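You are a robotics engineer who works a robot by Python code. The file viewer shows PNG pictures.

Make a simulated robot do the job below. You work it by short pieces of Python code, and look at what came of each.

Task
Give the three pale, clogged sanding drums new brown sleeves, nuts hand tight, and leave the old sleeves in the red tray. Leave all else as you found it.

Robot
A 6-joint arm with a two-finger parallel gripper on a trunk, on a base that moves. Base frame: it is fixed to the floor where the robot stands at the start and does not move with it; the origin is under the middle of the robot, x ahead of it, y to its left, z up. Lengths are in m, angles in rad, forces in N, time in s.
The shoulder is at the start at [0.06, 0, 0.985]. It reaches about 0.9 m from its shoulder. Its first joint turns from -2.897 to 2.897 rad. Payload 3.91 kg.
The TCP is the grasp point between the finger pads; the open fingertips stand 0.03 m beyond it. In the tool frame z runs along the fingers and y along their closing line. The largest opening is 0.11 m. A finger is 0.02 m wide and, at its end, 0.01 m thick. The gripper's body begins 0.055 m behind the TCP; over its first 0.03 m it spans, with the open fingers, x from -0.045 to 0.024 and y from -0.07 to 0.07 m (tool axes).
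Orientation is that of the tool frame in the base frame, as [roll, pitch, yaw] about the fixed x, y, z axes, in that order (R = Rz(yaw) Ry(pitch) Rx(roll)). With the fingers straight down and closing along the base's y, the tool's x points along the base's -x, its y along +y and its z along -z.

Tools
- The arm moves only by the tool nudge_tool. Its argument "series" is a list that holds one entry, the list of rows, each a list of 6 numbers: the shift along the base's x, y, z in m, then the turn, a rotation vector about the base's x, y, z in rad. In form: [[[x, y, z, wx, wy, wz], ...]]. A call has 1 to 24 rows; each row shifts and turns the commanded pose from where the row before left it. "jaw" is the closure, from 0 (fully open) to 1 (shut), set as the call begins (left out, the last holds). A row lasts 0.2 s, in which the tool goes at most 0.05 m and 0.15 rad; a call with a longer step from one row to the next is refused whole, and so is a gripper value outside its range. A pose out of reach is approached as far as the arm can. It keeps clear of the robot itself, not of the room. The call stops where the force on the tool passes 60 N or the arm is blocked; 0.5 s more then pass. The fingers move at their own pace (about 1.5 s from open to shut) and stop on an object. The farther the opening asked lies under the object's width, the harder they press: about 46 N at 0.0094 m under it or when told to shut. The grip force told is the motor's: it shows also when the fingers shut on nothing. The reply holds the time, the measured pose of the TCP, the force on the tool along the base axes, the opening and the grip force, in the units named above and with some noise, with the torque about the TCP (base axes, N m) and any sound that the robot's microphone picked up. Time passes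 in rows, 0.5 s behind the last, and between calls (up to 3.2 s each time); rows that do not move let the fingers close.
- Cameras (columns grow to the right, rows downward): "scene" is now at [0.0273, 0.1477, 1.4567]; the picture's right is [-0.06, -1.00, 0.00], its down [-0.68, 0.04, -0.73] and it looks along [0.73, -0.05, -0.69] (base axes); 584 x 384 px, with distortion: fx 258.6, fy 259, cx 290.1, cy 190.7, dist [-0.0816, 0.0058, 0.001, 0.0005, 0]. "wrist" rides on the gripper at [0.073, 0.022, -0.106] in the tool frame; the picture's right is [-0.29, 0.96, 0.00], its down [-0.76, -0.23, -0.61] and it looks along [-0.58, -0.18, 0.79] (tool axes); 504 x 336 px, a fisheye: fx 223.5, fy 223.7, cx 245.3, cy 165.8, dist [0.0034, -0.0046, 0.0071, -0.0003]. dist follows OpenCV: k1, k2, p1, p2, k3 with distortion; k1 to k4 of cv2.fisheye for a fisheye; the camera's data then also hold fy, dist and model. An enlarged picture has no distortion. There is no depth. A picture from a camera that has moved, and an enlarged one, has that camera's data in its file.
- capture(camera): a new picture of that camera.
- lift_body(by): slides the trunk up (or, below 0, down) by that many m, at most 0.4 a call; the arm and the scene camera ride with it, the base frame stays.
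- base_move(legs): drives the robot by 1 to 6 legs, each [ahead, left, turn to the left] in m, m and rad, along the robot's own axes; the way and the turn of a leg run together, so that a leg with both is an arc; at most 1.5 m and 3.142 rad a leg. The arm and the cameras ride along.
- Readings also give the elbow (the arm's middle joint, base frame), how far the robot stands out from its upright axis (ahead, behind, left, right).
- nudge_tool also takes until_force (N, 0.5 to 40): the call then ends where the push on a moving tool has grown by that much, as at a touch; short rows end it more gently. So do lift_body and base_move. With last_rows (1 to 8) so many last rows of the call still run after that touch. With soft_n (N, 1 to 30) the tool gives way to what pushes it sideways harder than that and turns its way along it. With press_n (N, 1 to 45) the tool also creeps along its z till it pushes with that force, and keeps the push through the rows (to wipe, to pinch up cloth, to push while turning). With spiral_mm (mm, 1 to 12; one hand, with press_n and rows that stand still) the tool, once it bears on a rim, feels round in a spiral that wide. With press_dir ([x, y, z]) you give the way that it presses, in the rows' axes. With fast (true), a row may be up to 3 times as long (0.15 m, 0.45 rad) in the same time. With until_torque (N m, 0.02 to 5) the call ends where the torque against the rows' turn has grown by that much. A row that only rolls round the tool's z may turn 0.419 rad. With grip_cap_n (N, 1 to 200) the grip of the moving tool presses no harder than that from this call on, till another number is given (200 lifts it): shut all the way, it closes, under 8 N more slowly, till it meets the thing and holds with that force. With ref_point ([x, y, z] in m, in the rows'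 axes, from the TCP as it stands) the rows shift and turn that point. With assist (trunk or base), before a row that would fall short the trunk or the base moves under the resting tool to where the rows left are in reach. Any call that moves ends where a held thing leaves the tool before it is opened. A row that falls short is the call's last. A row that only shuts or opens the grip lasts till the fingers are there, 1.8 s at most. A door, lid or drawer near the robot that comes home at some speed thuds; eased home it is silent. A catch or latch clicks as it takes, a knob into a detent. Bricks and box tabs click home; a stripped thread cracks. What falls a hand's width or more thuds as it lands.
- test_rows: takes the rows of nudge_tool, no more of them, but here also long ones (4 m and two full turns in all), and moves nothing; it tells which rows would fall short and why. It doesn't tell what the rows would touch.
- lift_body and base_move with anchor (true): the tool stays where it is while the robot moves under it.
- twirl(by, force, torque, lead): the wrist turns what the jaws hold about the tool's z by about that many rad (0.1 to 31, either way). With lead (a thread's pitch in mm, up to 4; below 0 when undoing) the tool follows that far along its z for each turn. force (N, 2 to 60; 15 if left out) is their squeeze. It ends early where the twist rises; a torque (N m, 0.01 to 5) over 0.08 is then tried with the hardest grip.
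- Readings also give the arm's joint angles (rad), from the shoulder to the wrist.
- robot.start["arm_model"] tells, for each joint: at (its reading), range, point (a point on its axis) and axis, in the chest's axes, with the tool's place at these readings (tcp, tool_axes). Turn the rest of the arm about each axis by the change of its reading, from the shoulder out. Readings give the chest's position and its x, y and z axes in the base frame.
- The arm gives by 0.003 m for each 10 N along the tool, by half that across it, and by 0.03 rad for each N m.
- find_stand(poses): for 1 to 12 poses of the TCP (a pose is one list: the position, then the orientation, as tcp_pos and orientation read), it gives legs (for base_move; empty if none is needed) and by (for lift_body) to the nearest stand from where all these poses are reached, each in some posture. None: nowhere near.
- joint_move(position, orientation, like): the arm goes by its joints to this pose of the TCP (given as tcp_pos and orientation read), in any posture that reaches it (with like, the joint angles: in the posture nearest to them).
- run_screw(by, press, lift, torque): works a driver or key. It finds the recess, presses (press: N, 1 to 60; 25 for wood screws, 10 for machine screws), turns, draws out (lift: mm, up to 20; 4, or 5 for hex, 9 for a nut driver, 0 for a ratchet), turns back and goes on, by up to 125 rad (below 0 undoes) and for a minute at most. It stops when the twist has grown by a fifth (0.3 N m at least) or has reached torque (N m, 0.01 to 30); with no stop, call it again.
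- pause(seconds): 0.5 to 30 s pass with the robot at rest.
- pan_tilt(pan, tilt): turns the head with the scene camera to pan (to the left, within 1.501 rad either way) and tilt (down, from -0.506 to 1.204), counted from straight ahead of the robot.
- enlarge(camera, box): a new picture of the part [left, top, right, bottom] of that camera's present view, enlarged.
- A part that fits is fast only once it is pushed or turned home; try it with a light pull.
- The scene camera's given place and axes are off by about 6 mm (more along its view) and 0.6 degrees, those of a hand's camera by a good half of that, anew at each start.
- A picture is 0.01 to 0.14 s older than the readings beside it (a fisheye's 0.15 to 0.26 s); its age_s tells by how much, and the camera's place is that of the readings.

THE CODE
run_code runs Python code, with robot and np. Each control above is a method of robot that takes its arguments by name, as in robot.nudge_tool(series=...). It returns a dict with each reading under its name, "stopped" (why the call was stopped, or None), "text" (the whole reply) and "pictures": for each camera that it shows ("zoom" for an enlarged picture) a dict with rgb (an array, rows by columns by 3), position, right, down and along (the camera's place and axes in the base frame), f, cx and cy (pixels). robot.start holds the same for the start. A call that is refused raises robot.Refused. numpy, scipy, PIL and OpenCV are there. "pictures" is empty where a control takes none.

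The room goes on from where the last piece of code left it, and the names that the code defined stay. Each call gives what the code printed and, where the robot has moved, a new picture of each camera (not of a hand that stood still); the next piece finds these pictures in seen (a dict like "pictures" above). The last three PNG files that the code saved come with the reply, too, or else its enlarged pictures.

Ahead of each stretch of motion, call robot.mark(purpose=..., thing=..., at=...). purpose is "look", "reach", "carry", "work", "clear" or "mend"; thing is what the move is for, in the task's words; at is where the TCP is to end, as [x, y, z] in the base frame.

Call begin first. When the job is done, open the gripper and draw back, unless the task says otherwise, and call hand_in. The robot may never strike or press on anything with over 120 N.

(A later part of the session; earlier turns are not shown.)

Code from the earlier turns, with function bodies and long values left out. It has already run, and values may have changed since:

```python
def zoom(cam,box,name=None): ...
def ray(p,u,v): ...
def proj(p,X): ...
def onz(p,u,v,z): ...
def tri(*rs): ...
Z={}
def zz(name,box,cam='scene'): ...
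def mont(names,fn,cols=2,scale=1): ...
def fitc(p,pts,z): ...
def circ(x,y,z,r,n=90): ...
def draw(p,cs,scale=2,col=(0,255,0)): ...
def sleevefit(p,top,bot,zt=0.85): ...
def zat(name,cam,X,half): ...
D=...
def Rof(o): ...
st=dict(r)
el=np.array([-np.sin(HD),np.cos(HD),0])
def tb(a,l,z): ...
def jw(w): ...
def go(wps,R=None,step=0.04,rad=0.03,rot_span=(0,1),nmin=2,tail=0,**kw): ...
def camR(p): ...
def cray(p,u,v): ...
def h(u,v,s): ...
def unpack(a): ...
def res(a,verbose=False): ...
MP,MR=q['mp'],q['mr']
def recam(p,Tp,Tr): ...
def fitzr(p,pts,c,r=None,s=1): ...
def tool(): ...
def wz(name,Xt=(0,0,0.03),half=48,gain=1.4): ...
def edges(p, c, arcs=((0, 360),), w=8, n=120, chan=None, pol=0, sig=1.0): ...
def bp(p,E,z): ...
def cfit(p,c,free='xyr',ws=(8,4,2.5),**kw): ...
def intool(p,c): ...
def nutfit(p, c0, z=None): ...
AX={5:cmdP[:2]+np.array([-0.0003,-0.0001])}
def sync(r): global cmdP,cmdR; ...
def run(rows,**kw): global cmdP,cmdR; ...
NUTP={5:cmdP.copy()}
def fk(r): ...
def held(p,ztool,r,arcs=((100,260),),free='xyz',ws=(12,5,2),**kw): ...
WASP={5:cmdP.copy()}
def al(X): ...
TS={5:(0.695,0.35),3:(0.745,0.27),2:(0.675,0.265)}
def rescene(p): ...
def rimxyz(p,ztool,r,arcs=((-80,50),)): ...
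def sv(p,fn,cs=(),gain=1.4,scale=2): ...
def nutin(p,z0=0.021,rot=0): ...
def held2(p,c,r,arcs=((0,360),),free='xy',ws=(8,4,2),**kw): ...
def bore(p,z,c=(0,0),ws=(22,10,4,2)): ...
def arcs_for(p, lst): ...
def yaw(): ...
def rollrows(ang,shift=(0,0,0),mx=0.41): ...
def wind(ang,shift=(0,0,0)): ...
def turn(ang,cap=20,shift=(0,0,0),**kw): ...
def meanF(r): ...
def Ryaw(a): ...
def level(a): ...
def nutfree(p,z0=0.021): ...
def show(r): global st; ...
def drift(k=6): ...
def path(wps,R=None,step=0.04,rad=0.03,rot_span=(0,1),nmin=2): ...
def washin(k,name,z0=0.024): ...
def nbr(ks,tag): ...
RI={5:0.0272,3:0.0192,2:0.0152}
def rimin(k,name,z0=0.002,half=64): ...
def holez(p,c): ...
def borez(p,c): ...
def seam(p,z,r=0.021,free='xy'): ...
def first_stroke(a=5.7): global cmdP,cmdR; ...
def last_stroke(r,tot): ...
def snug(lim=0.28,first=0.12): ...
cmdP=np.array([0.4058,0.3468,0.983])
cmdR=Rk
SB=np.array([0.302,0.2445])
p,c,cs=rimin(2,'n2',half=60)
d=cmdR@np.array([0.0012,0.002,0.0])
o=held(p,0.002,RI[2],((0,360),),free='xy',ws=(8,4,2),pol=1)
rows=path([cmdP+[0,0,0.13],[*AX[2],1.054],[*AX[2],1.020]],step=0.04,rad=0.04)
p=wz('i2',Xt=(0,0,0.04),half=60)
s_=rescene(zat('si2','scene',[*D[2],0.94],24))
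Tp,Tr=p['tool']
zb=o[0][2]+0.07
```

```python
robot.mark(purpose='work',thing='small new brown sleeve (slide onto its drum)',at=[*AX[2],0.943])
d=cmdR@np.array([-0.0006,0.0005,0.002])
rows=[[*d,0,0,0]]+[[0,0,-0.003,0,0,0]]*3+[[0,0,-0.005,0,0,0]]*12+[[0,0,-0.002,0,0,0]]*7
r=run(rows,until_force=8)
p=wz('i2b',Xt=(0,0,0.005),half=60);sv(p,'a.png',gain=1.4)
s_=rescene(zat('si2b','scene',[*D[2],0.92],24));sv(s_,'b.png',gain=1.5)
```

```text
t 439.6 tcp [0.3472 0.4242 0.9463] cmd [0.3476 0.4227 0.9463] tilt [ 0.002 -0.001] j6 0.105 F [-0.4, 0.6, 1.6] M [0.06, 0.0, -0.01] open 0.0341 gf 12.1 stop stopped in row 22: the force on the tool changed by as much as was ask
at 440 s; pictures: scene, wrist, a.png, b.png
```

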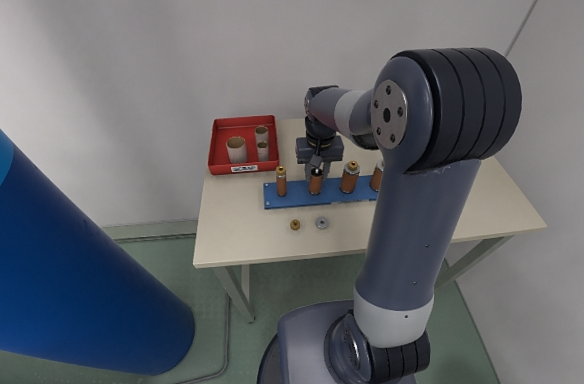

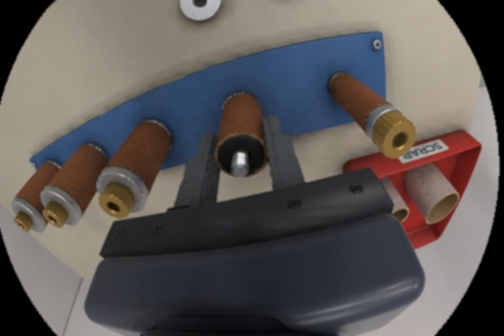

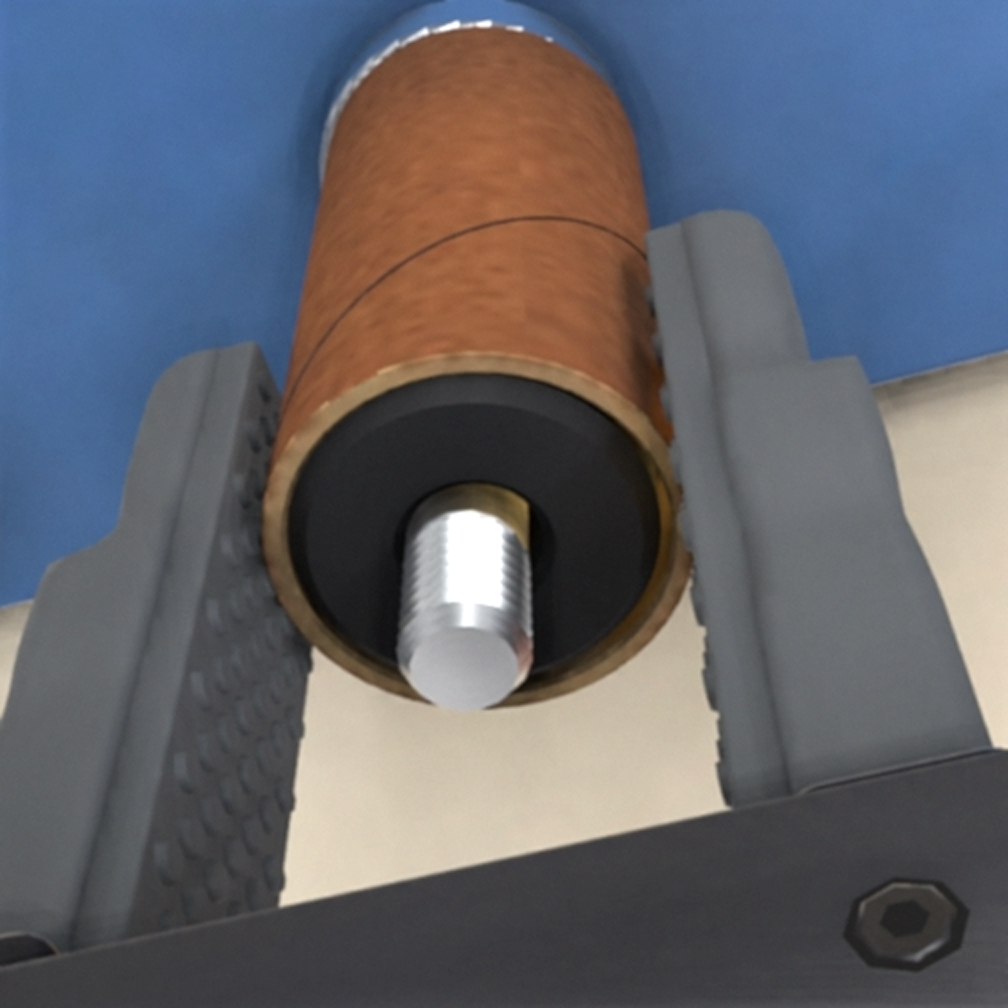

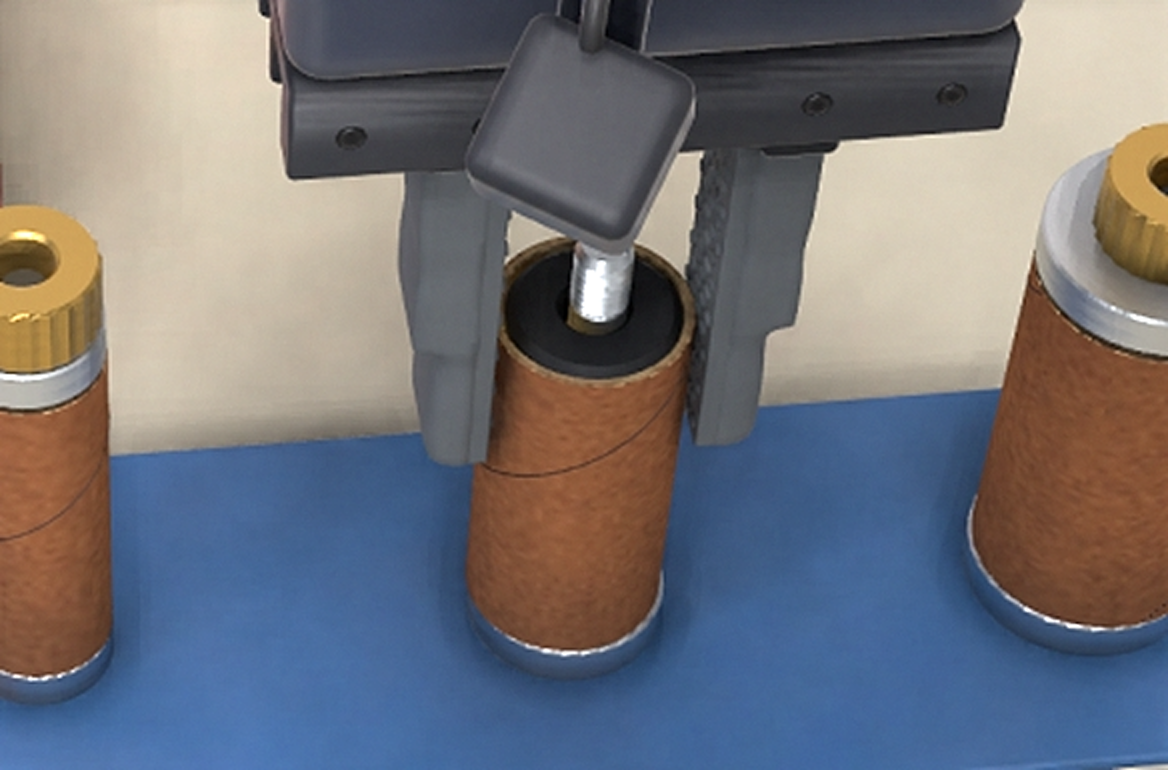

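```python
p=Z['i2b'];print('stud',held(p,0.002-0.0165,0.0039,((0,360),),free='xyr',ws=(12,4,2)))
AX[2]=cmdP[:2]-0.0007*el[:2]
robot.mark(purpose='reach',thing='washer of the small drum',at=list(WASP[2]))
rows=[[0]*6]*2+path([cmdP+[0,0,0.06],[*WASP[2][:2],0.995],WASP[2]+[0,0,0.004]],step=0.035,rad=0.02)
r=run(rows+[[0]*6]*2,jaw=jw(0.05))
p,c,cs=washin(2,'pw2b');print('hole',holez(p,c));sv(p,'a.png',cs)
```

```text
stud (array([ 0.0026,  0.0001, -0.0145]), np.float64(0.0038046487868213523), (0.031, 120))
t 442.9 tcp [0.2656 0.3545 0.8843] cmd [0.2668 0.3548 0.8862] tilt [ 0.    -0.002] j6 0.124 F [-0.03, 0.17, -0.43] M [0.03, 0.0, 0.01] open 0.0503 gf 0.1 stop 
far arc (array([0.0016, 0.0015, 0.0218]), np.float64(0.0166), (0.004, 54))
all (array([0.0016, 0.0015, 0.0218]), np.float64(0.016606822632081554), (0.005, 94))
hole [0.0001 0.001  0.0248]
at 443 s; pictures: scene, wrist, a.png
```

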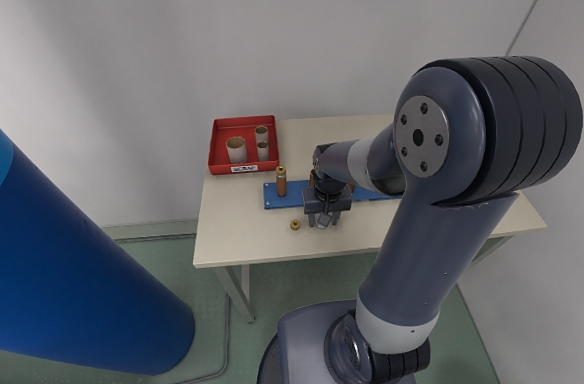

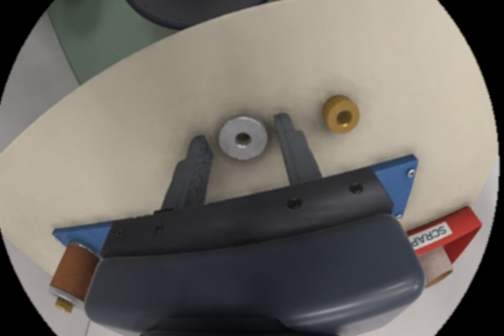

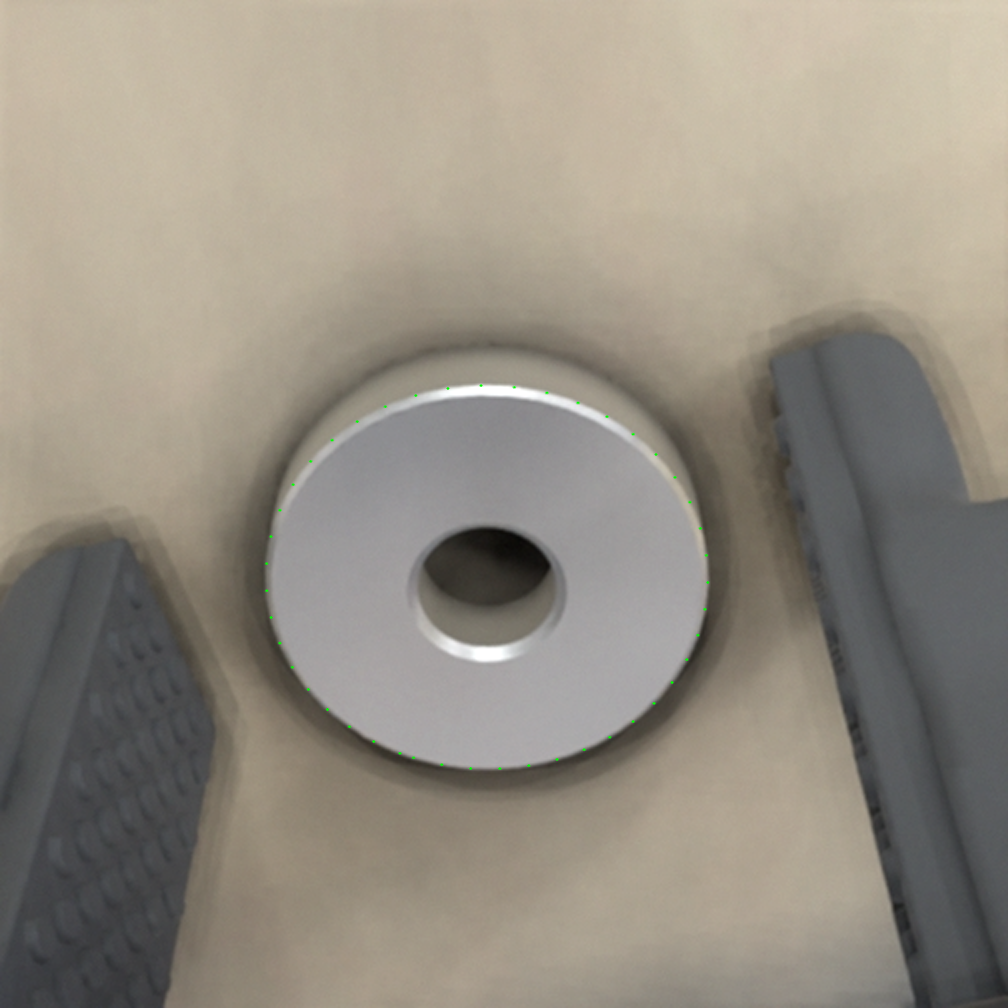

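```python
d=cmdR@np.array([-0.0002,0.0007,0.001])
r=run([[*d/2,0,0,0]]*2+[[0]*6]*3,jaw=1.0,grip_cap_n=20)
p=wz('pw2c',half=48);HW=holez(p,[0.0004,0,0.0238]);print('held washer',HW)
robot.mark(purpose='carry',thing='washer of the small drum, onto its stud',at=[*AX[2],0.975])
rows=path([cmdP+[0,0,0.124],[*AX[2],1.009],[*AX[2],0.995]],step=0.035,rad=0.03)
r=run(rows+[[0]*6]*3)
p=wz('iw2',half=48);sv(p,'a.png')
print('hole',holez(p,HW))
o=held(p,0.051,RI[2],((-80,50),),free='xyz',ws=(12,5,2),pol=1);print('rim',o,held(p,0.051,RI[2],((-80,50),),free='xy',ws=(12,5,2),pol=1))
s_=rescene(zat('siw2','scene',[*D[2],0.95],22));sv(s_,'b.png',gain=1.5)
```

```text
t 445.1 tcp [0.2666 0.3557 0.8838] cmd [0.2666 0.3555 0.8852] tilt [-0.002  0.001] j6 0.119 F [0.06, 0.14, -0.08] M [-0.01, 0.03, 0.03] open 0.0338 gf 16.5 stop 
held washer [0.0007 0.0005 0.0244]
t 447.5 tcp [0.3484 0.4211 0.9938] cmd [0.348  0.4222 0.995 ] tilt [-0.002  0.001] j6 0.096 F [-0.06, 0.0, -0.19] M [-0.04, 0.03, -0.03] open 0.0338 gf 17.4 stop 
hole [0.0008 0.0005 0.0242]
rim (array([0.007 , 0.0031, 0.0314]), np.float64(0.0152), (0.126, 32)) (array([-0.0004,  0.0006,  0.051 ]), np.float64(0.0152), (0.099, 29))
at 448 s; pictures: scene, wrist, a.png, b.png
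```

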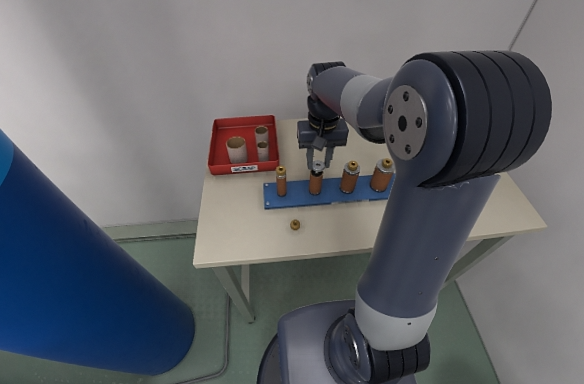

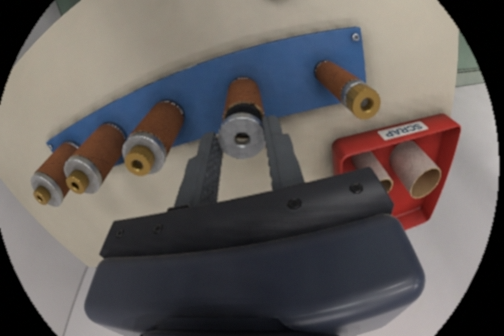

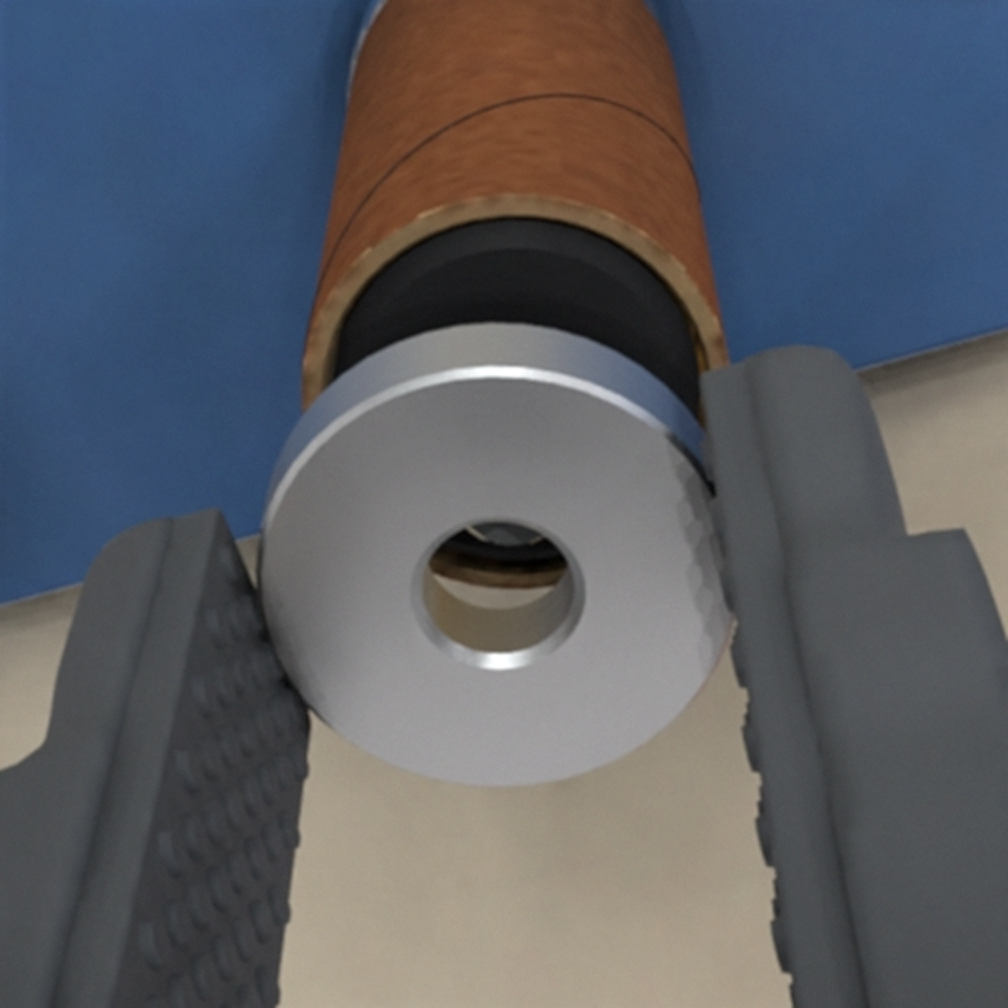

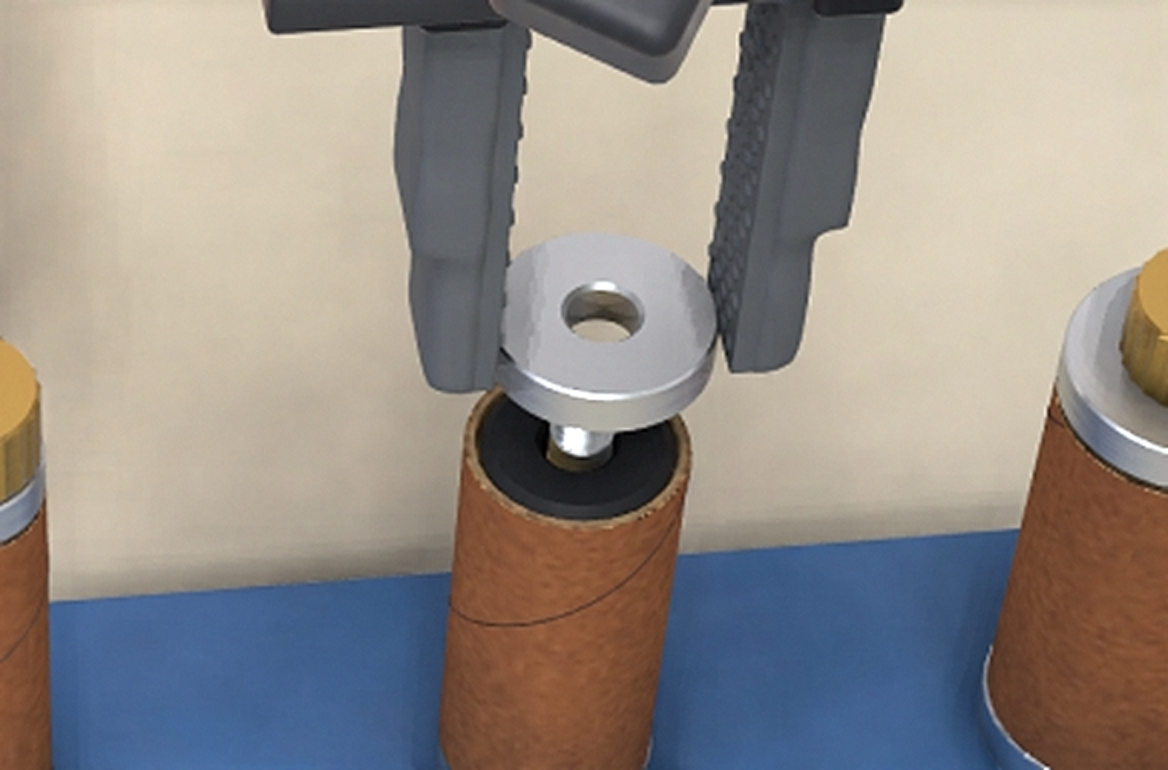

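```python
p=Z['iw2'];Tp,Tr=p['tool']
c0=intool(p,onz(p,*h(514,393,2),Tp[2]-0.052));print(c0)
o=held2(p,c0,RI[2],arcs=((-85,65),),free='xyz',ws=(10,5,2),pol=1);print('rim',o)
o2=held2(p,c0,RI[2],arcs=((-85,65),(150,180)),free='xyz',ws=(6,3,2),pol=1);print('rim+far',o2)
for zs in (0.034,0.036,0.038):
    e=intool(p,onz(p,*h(507,545,2),Tp[2]-zs));dv=(e-MP)[:2];dv/=np.linalg.norm(dv);print(zs,'stud',e[:2]-0.0039*dv)
sv(p,'a.png',[(*(Tp+Tr@o2[0]),RI[2])])
```

```text
[0.002 0.002 0.052]
rim (array([0.0028, 0.0025, 0.0483]), np.float64(0.0152), (0.006, 45))
rim+far (array([0.0023, 0.0023, 0.0497]), np.float64(0.0152), (0.019, 54))
0.034 stud [0.0024 0.0017]
0.036 stud [0.0013 0.0013]
0.038 stud [0.0003 0.001 ]
at 448 s; pictures: a.png
```

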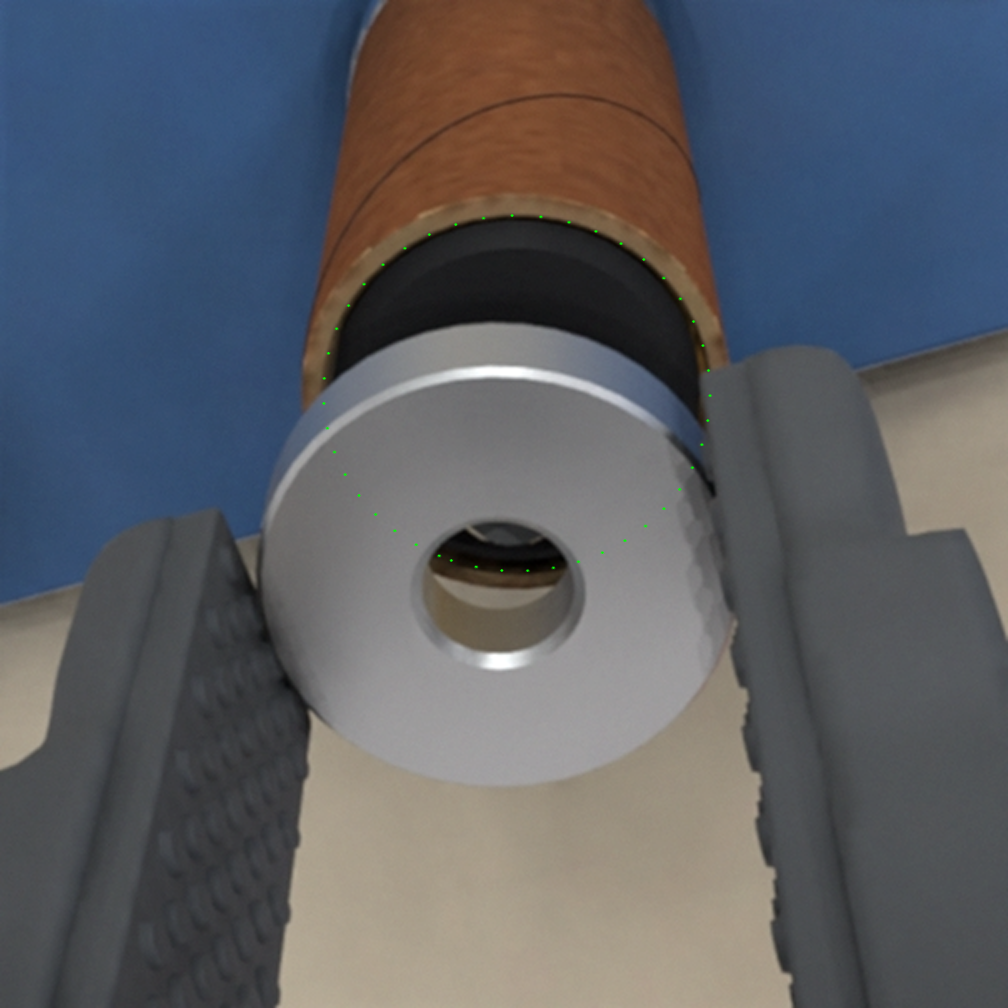

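```python
d=cmdR@np.array([0.0009,0.0009,0.001])
r=run([[*d,0,0,0]]+[[0,0,-0.002,0,0,0]]*2+[[0,0,-0.003,0,0,0]]*4+[[0,0,-0.002,0,0,0]]*6,until_force=6)
p=wz('iw2b',half=48);sv(p,'a.png')
s_=rescene(zat('siw2b','scene',[*D[2],0.95],22));sv(s_,'b.png',gain=1.5)
```

```text
t 450.1 tcp [0.3454 0.4243 0.9755] cmd [0.3467 0.4224 0.9755] tilt [-0.002  0.001] j6 0.101 F [0.5, -1.4, 2.1] M [0.01, -0.01, -0.01] open 0.0338 gf 17.0 stop stopped in row 10: the force on the tool changed by as much as was ask
at 450 s; pictures: scene, wrist, a.png, b.png
```

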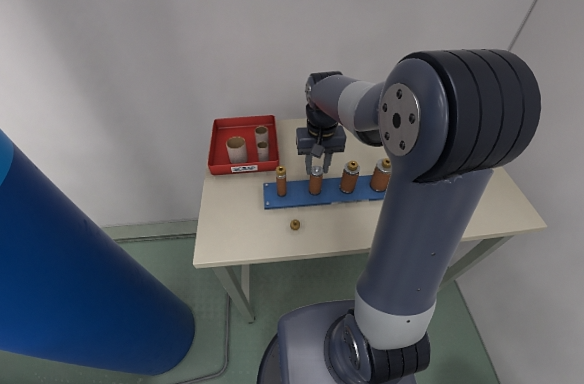

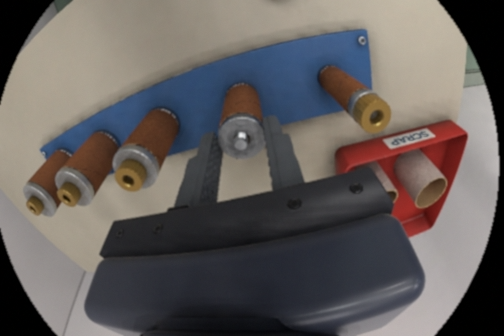

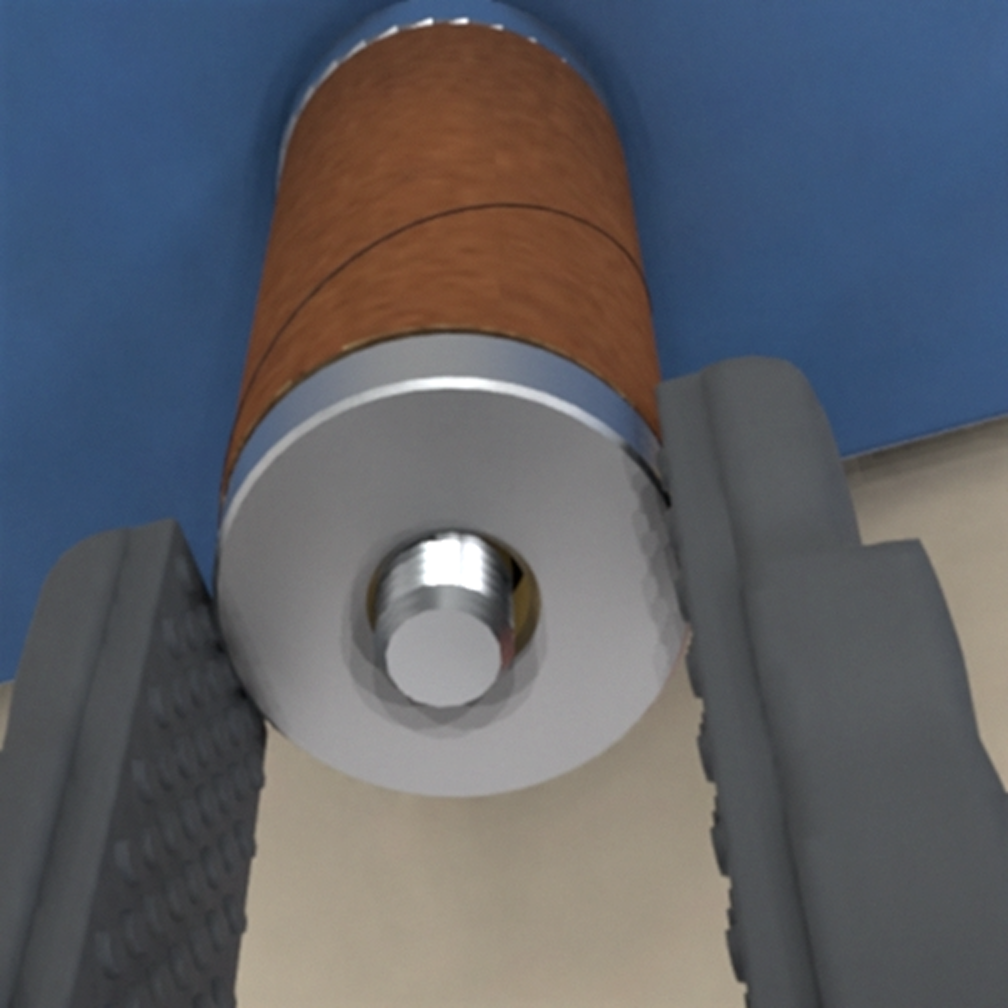

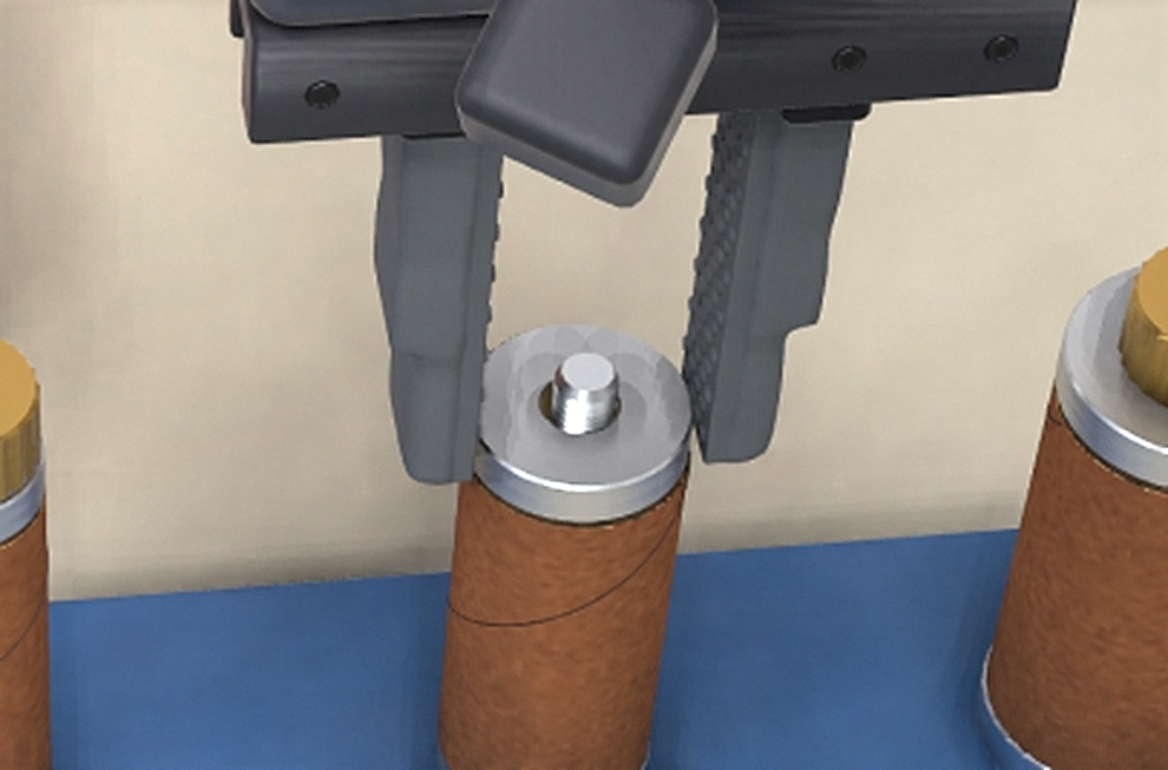

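```python
AX[2]=cmdP[:2]-0.0008*el[:2]
robot.mark(purpose='reach',thing='nut of the small drum',at=[*NUTP[2][:2],0.885])
rows=[[0]*6]*2+path([cmdP+[0,0,0.036],[*NUTP[2][:2],1.0],[*NUTP[2][:2],0.8865]],step=0.035,rad=0.025)
r=run(rows+[[0]*6]*2,jaw=jw(0.046))
p=wz('pn2b');o=nutfree(p,0.022);print(o);Tp,Tr=tool();sv(p,'a.png',[(*(Tp+Tr@o[0][0]),0.0124)])
```

```text
t 453.3 tcp [0.2211 0.4113 0.8869] cmd [0.2229 0.4118 0.8865] tilt [-0.004  0.   ] j6 0.342 F [0.29, -0.12, -0.6] M [-0.01, -0.02, 0.02] open 0.046 gf 0.3 stop 
((array([0.0005, 0.0003, 0.0238]), np.float64(0.0124), (0.049, 57)), (array([0.0008, 0.0004, 0.0238]), np.float64(0.005342521296754505), (0.014, 120)))
at 453 s; pictures: scene, wrist, a.png
```

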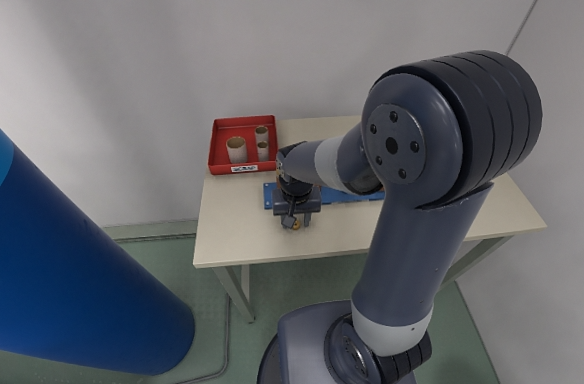

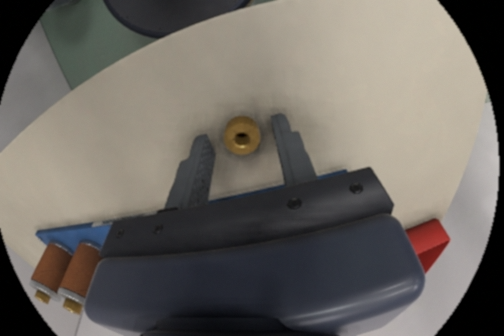

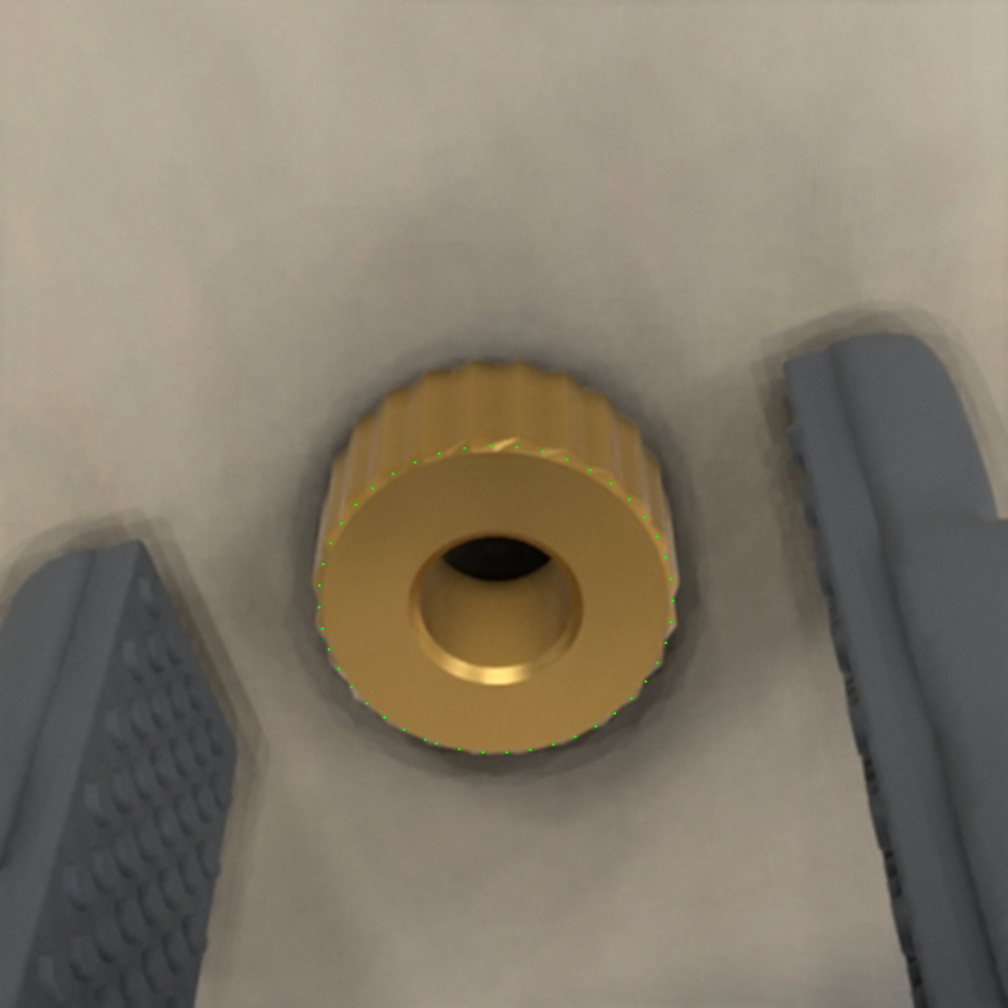

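```python
d=cmdR@np.array([0.0002,0.0001,0.0026])
r=run([[*d/2,0,0,0]]*2+[[0]*6]*3,jaw=1.0,grip_cap_n=25)
p=wz('pn2c');HN=borez(p,[0.0004,0,0.0212]);print('held nut',HN[:2])
robot.mark(purpose='carry',thing='nut of the small drum, onto its stud',at=[*AX[2],0.989])
rows=path([cmdP+[0,0,0.126],[*AX[2],1.009],[*AX[2],0.995]],R=Ryaw(2.95),step=0.03,rad=0.03,rot_span=(0.05,1))
print(len(rows),np.sum(np.array(rows)[:,5]),robot.test_rows(series=[rows[:24]])['text'])
r=run(rows+[[0]*6]*(24-len(rows)))
p=wz('in2',half=48)
print('nut',borez(p,HN[0])[:2])
for z in (0.052,0.054): print('seam',seam(p,z,0.017),seam(p,z,0.017,free='xyr'))
sv(p,'a.png')
sb=rescene(zat('sin2','scene',[*D[2],0.96],22));sv(sb,'b.png',gain=1.5)
sa=rescene(Z['siw2b']);stud=cfit(sa,[*onz(sa,*h(587,372,2),0.9575)[:2],0.9575,0.0039],free='xy',ws=(6,3,2));print('stud',al(stud[0]),stud[1:])
```

```text
t 454.5 tcp [0.2217 0.4146 0.8838] cmd [0.2226 0.4118 0.8839] tilt [-0.002 -0.004] j6 0.347 F [0.22, -0.52, 0.61] M [0.02, 0.0, 0.0] open 0.0248 gf 21.4 stop 
held nut (array([0.0009, 0.0004, 0.0212]), np.float64(0.0056413109815205))
21 2.949999999999998 every row is in reach
t 459.5 tcp [0.3461 0.4233 0.9958] cmd [0.3472 0.4217 0.995 ] tilt [-0.001  0.001] j6 -2.852 F [-0.02, 0.24, -0.45] M [-0.03, 0.01, 0.0] open 0.0248 gf 21.4 stop 
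nut (array([ 0.0006, -0.0002,  0.0212]), np.float64(0.0060503295636377685))
seam (array([ 0.0005, -0.0003,  0.052 ]), np.float64(0.017), (0.154, 38)) (array([0.0046, 0.0001, 0.052 ]), np.float64(0.014208597389730836), (0.115, 42))
seam (array([ 0.0016, -0.0019,  0.054 ]), np.float64(0.017), (0.043, 45)) (array([ 0.0019, -0.0017,  0.054 ]), np.float64(0.016689954728230837), (0.042, 44))
stud [0.5302 0.1189] (0.002, 120)
at 459 s; pictures: scene, wrist, a.png, b.png
```

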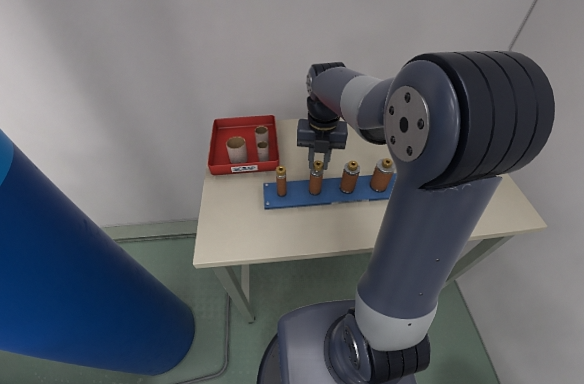

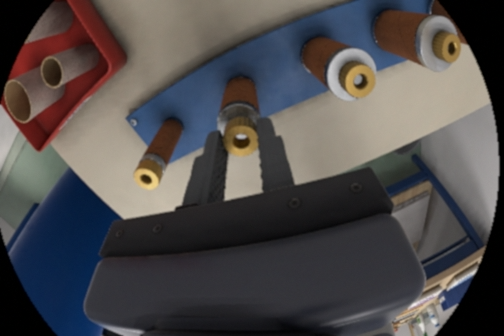

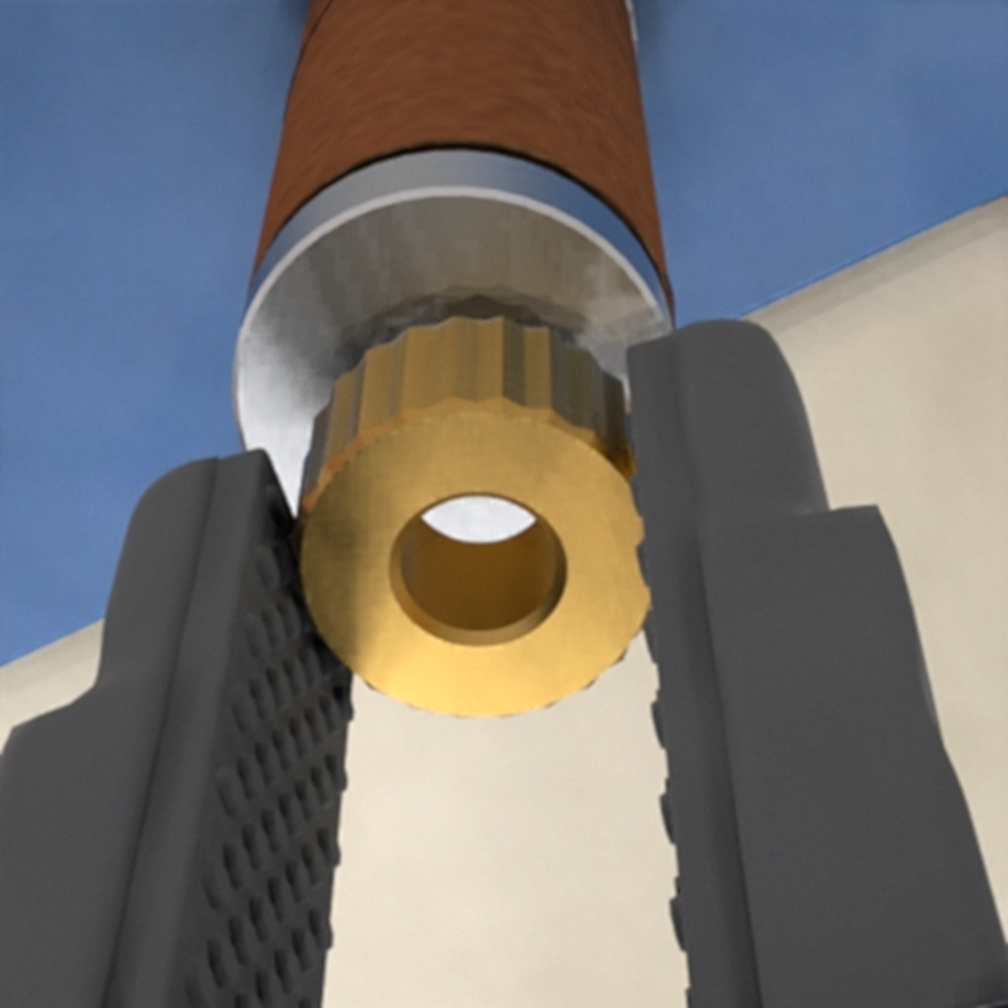

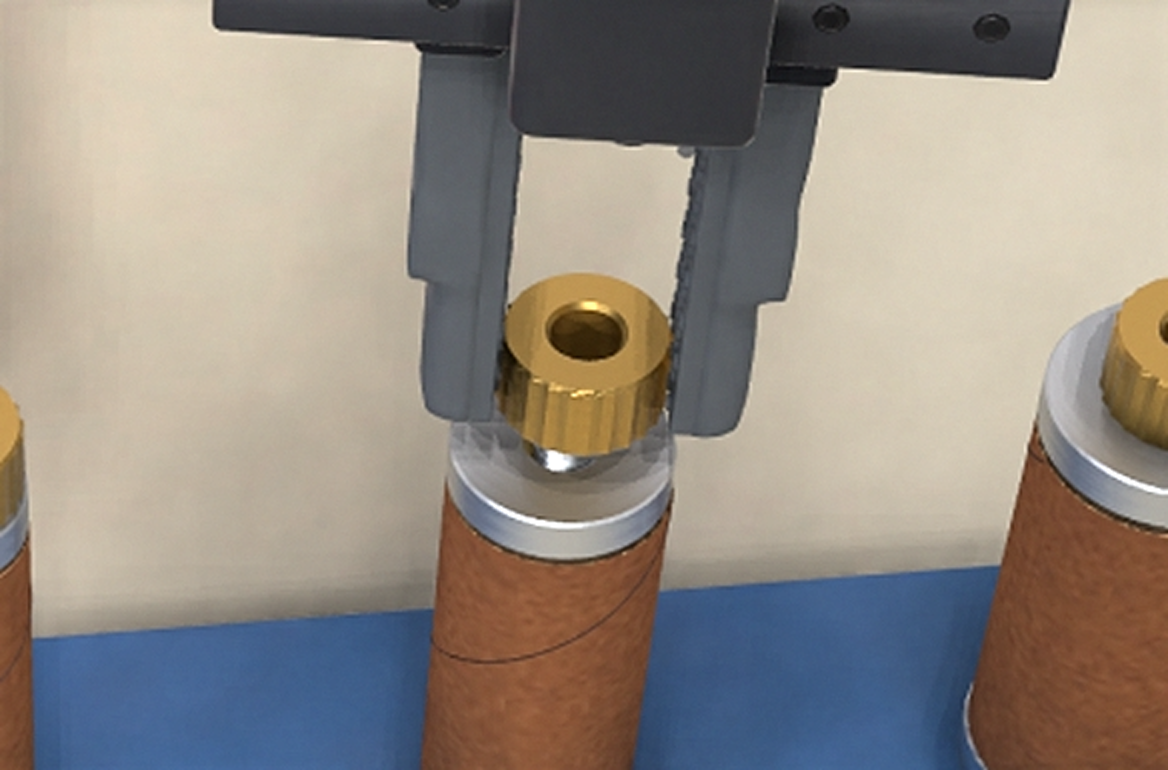

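```python
d=cmdR@np.array([0.0007,-0.0008,0.001])
r=run([[*d,0,0,0]]+[[0,0,-0.001,0,0,0]]*10,until_force=3)
p=wz('in2b',half=48);sv(p,'a.png')
s_=rescene(zat('sin2b','scene',[*D[2],0.96],22));sv(s_,'b.png',gain=1.5)
```

```text
t 461.4 tcp [0.346  0.4231 0.9886] cmd [0.3475 0.4227 0.9886] tilt [ 0.    -0.001] j6 -2.848 F [1.5, -2.0, 0.6] M [-0.03, -0.06, 0.0] open 0.0247 gf 22.4 stop stopped in row 7: the force on the tool changed by as much as was aske
at 461 s; pictures: scene, wrist, a.png, b.png
```

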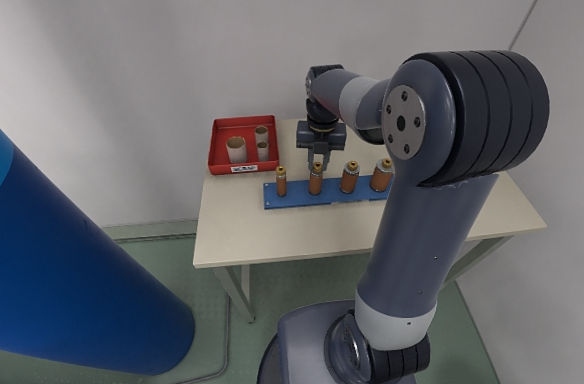

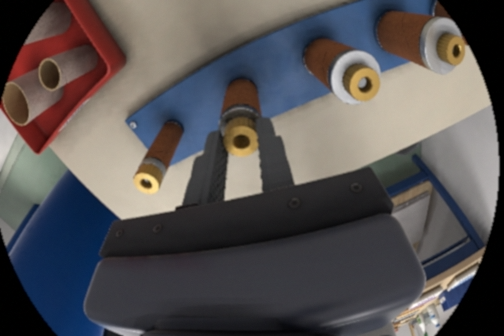

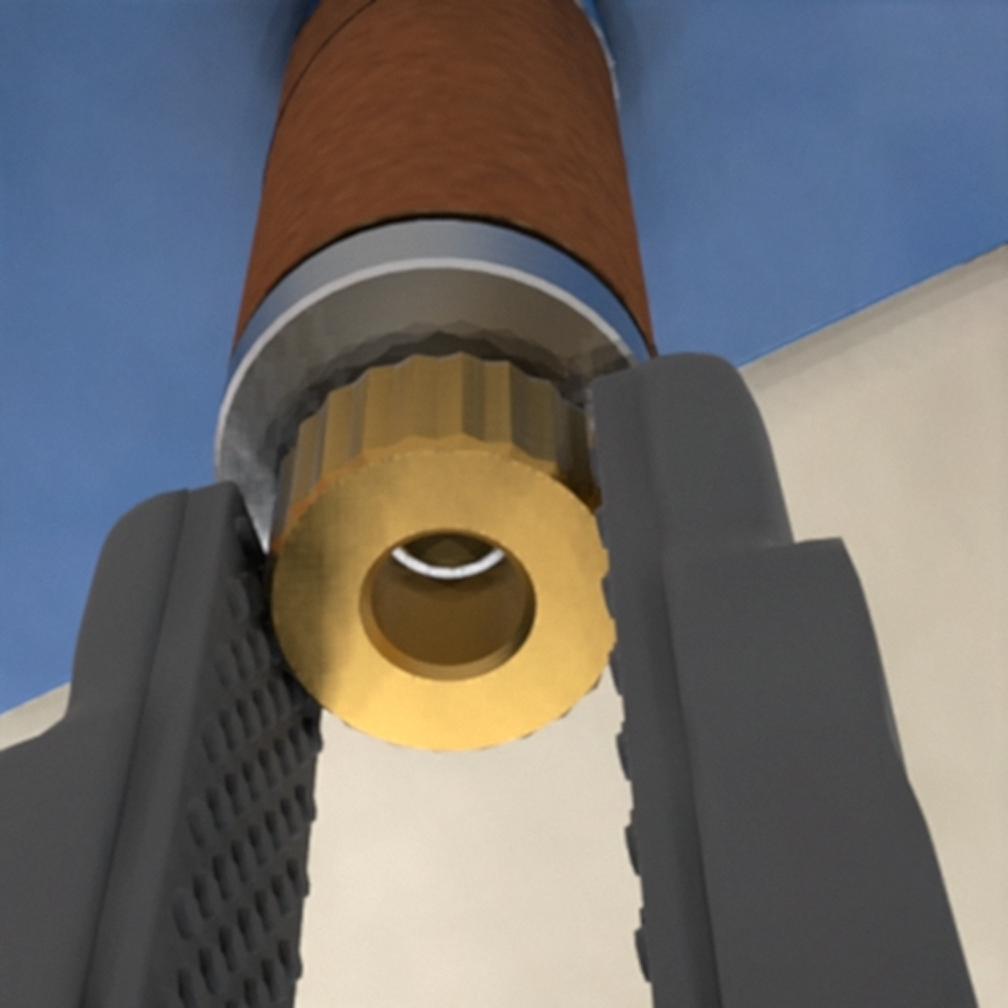

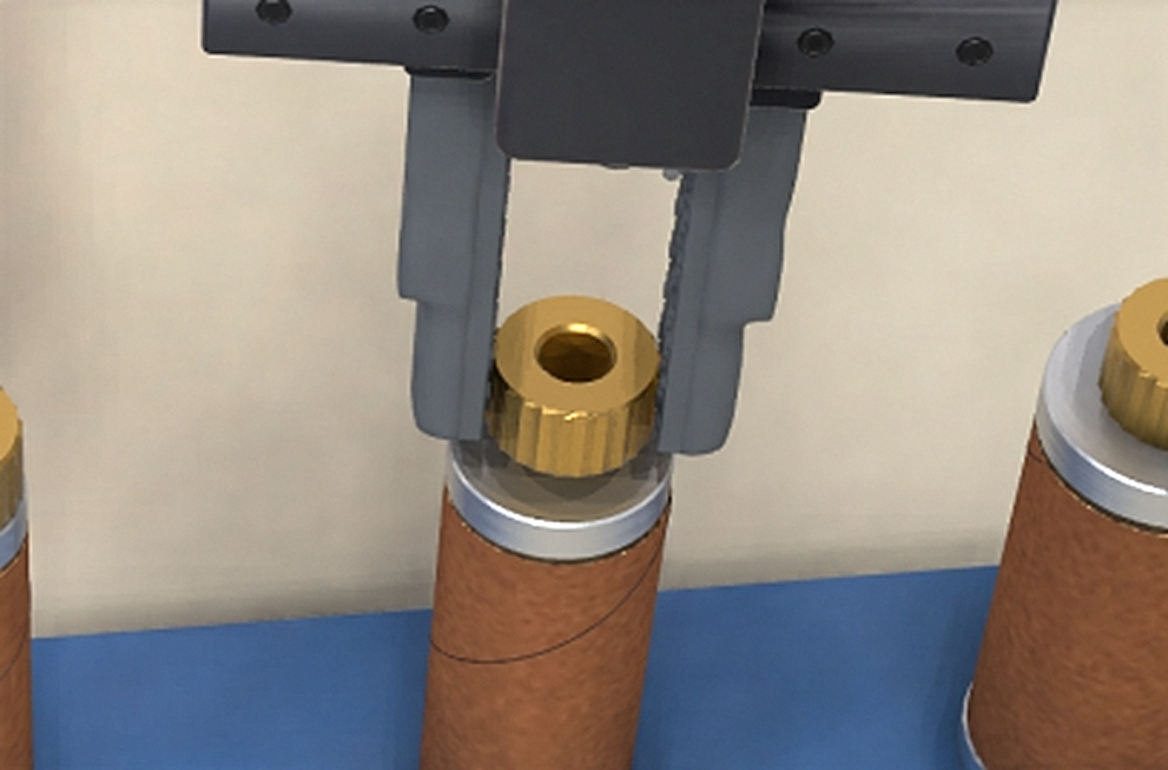

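```python
robot.mark(purpose='work',thing='nut of the small drum (screw on, hand tight)',at=[*AX[2],0.983])
r,tot=first_stroke()
ok=not r['stopped']
if ok:
    for i in range(2):
        F=meanF(r)
        wind(5.7,np.r_[F[:2]*0.0001,F[2]*0.0002])
        j0=st['joint angles'][6]
        r=turn(-5.7,until_torque=0.12);tot+=r['joint angles'][6]-j0;print('total',tot)
        if r['stopped']: ok=False;break
if ok: r,tot=last_stroke(r,tot)
p=wz('in2c',half=48);sv(p,'a.png')
s_=rescene(zat('sin2c','scene',[*D[2],0.96],22));sv(s_,'b.png',gain=1.5)
```

```text
t 465.8 tcp [0.3464 0.4235 0.9875] cmd [0.3475 0.4227 0.9869] tilt [ 0.    -0.001] j6 2.854 F [2.72, -0.27, 2.59] M [0.01, 0.01, 0.01] open 0.0245 gf 21.3 stop 
turned 5.702 sank 0.0010999999999999899
t 469.9 tcp [0.346  0.4235 0.9872] cmd [0.3478 0.4227 0.9874] tilt [0.003 0.001] j6 -2.848 F [-0.1, 0.4, -0.1] M [-0.01, -0.05, 0.0] open 0.0336 gf 0.1 stop 
t 471.4 tcp [0.346  0.4232 0.9873] cmd [0.3478 0.4227 0.9874] tilt [0.003 0.001] j6 -2.85 F [0.41, 0.96, 0.8] M [-0.01, -0.06, 0.0] open 0.0249 gf 17.7 stop 
t 474.8 tcp [0.3473 0.4224 0.985 ] cmd [0.3478 0.4227 0.9861] tilt [ 0.    -0.001] j6 2.855 F [1.3, -0.01, 1.25] M [0.03, -0.02, 0.02] open 0.0249 gf 17.6 stop 
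total 11.405
t 478.7 tcp [0.347  0.4225 0.9849] cmd [0.3479 0.4227 0.9863] tilt [0.005 0.002] j6 -2.854 F [-0.4, -0.1, -0.6] M [0.01, 0.02, 0.03] open 0.0335 gf 0.1 stop 
t 480.1 tcp [0.3473 0.4226 0.9851] cmd [0.3479 0.4227 0.9863] tilt [0.004 0.   ] j6 -2.852 F [0.84, -0.16, 0.99] M [-0.01, -0.06, 0.02] open 0.025 gf 16.9 stop 
t 483.6 tcp [0.3476 0.423  0.9842] cmd [0.3479 0.4227 0.985 ] tilt [-0.001  0.   ] j6 2.854 F [1.45, 1.92, 1.96] M [0.02, -0.03, 0.05] open 0.025 gf 16.7 stop 
total 17.113
t 487.5 tcp [0.3461 0.4211 0.9841] cmd [0.348  0.4229 0.9854] tilt [-0.001 -0.006] j6 -2.896 F [0.1, 0.4, -0.3] M [0.0, -0.03, 0.03] open 0.0334 gf 0.0 stop 
t 488.4 tcp [0.3465 0.4212 0.9846] cmd [0.348  0.4229 0.9854] tilt [-0.005 -0.002] j6 -2.902 F [0.6, -1.18, -0.19] M [-0.02, 0.02, 0.01] open 0.0242 gf 46.1 stop 
t 492.8 tcp [0.3476 0.4229 0.9841] cmd [0.348  0.4229 0.9841] tilt [ 0.001 -0.005] j6 2.161 F [1.8, -0.8, 1.7] M [-0.02, -0.09, -0.12] open 0.0243 gf 46.0 stop stopped in row 18: the torque grew by the amount asked; the commanded 
total 22.176000000000002
at 493 s; pictures: scene, wrist, a.png, b.png
```

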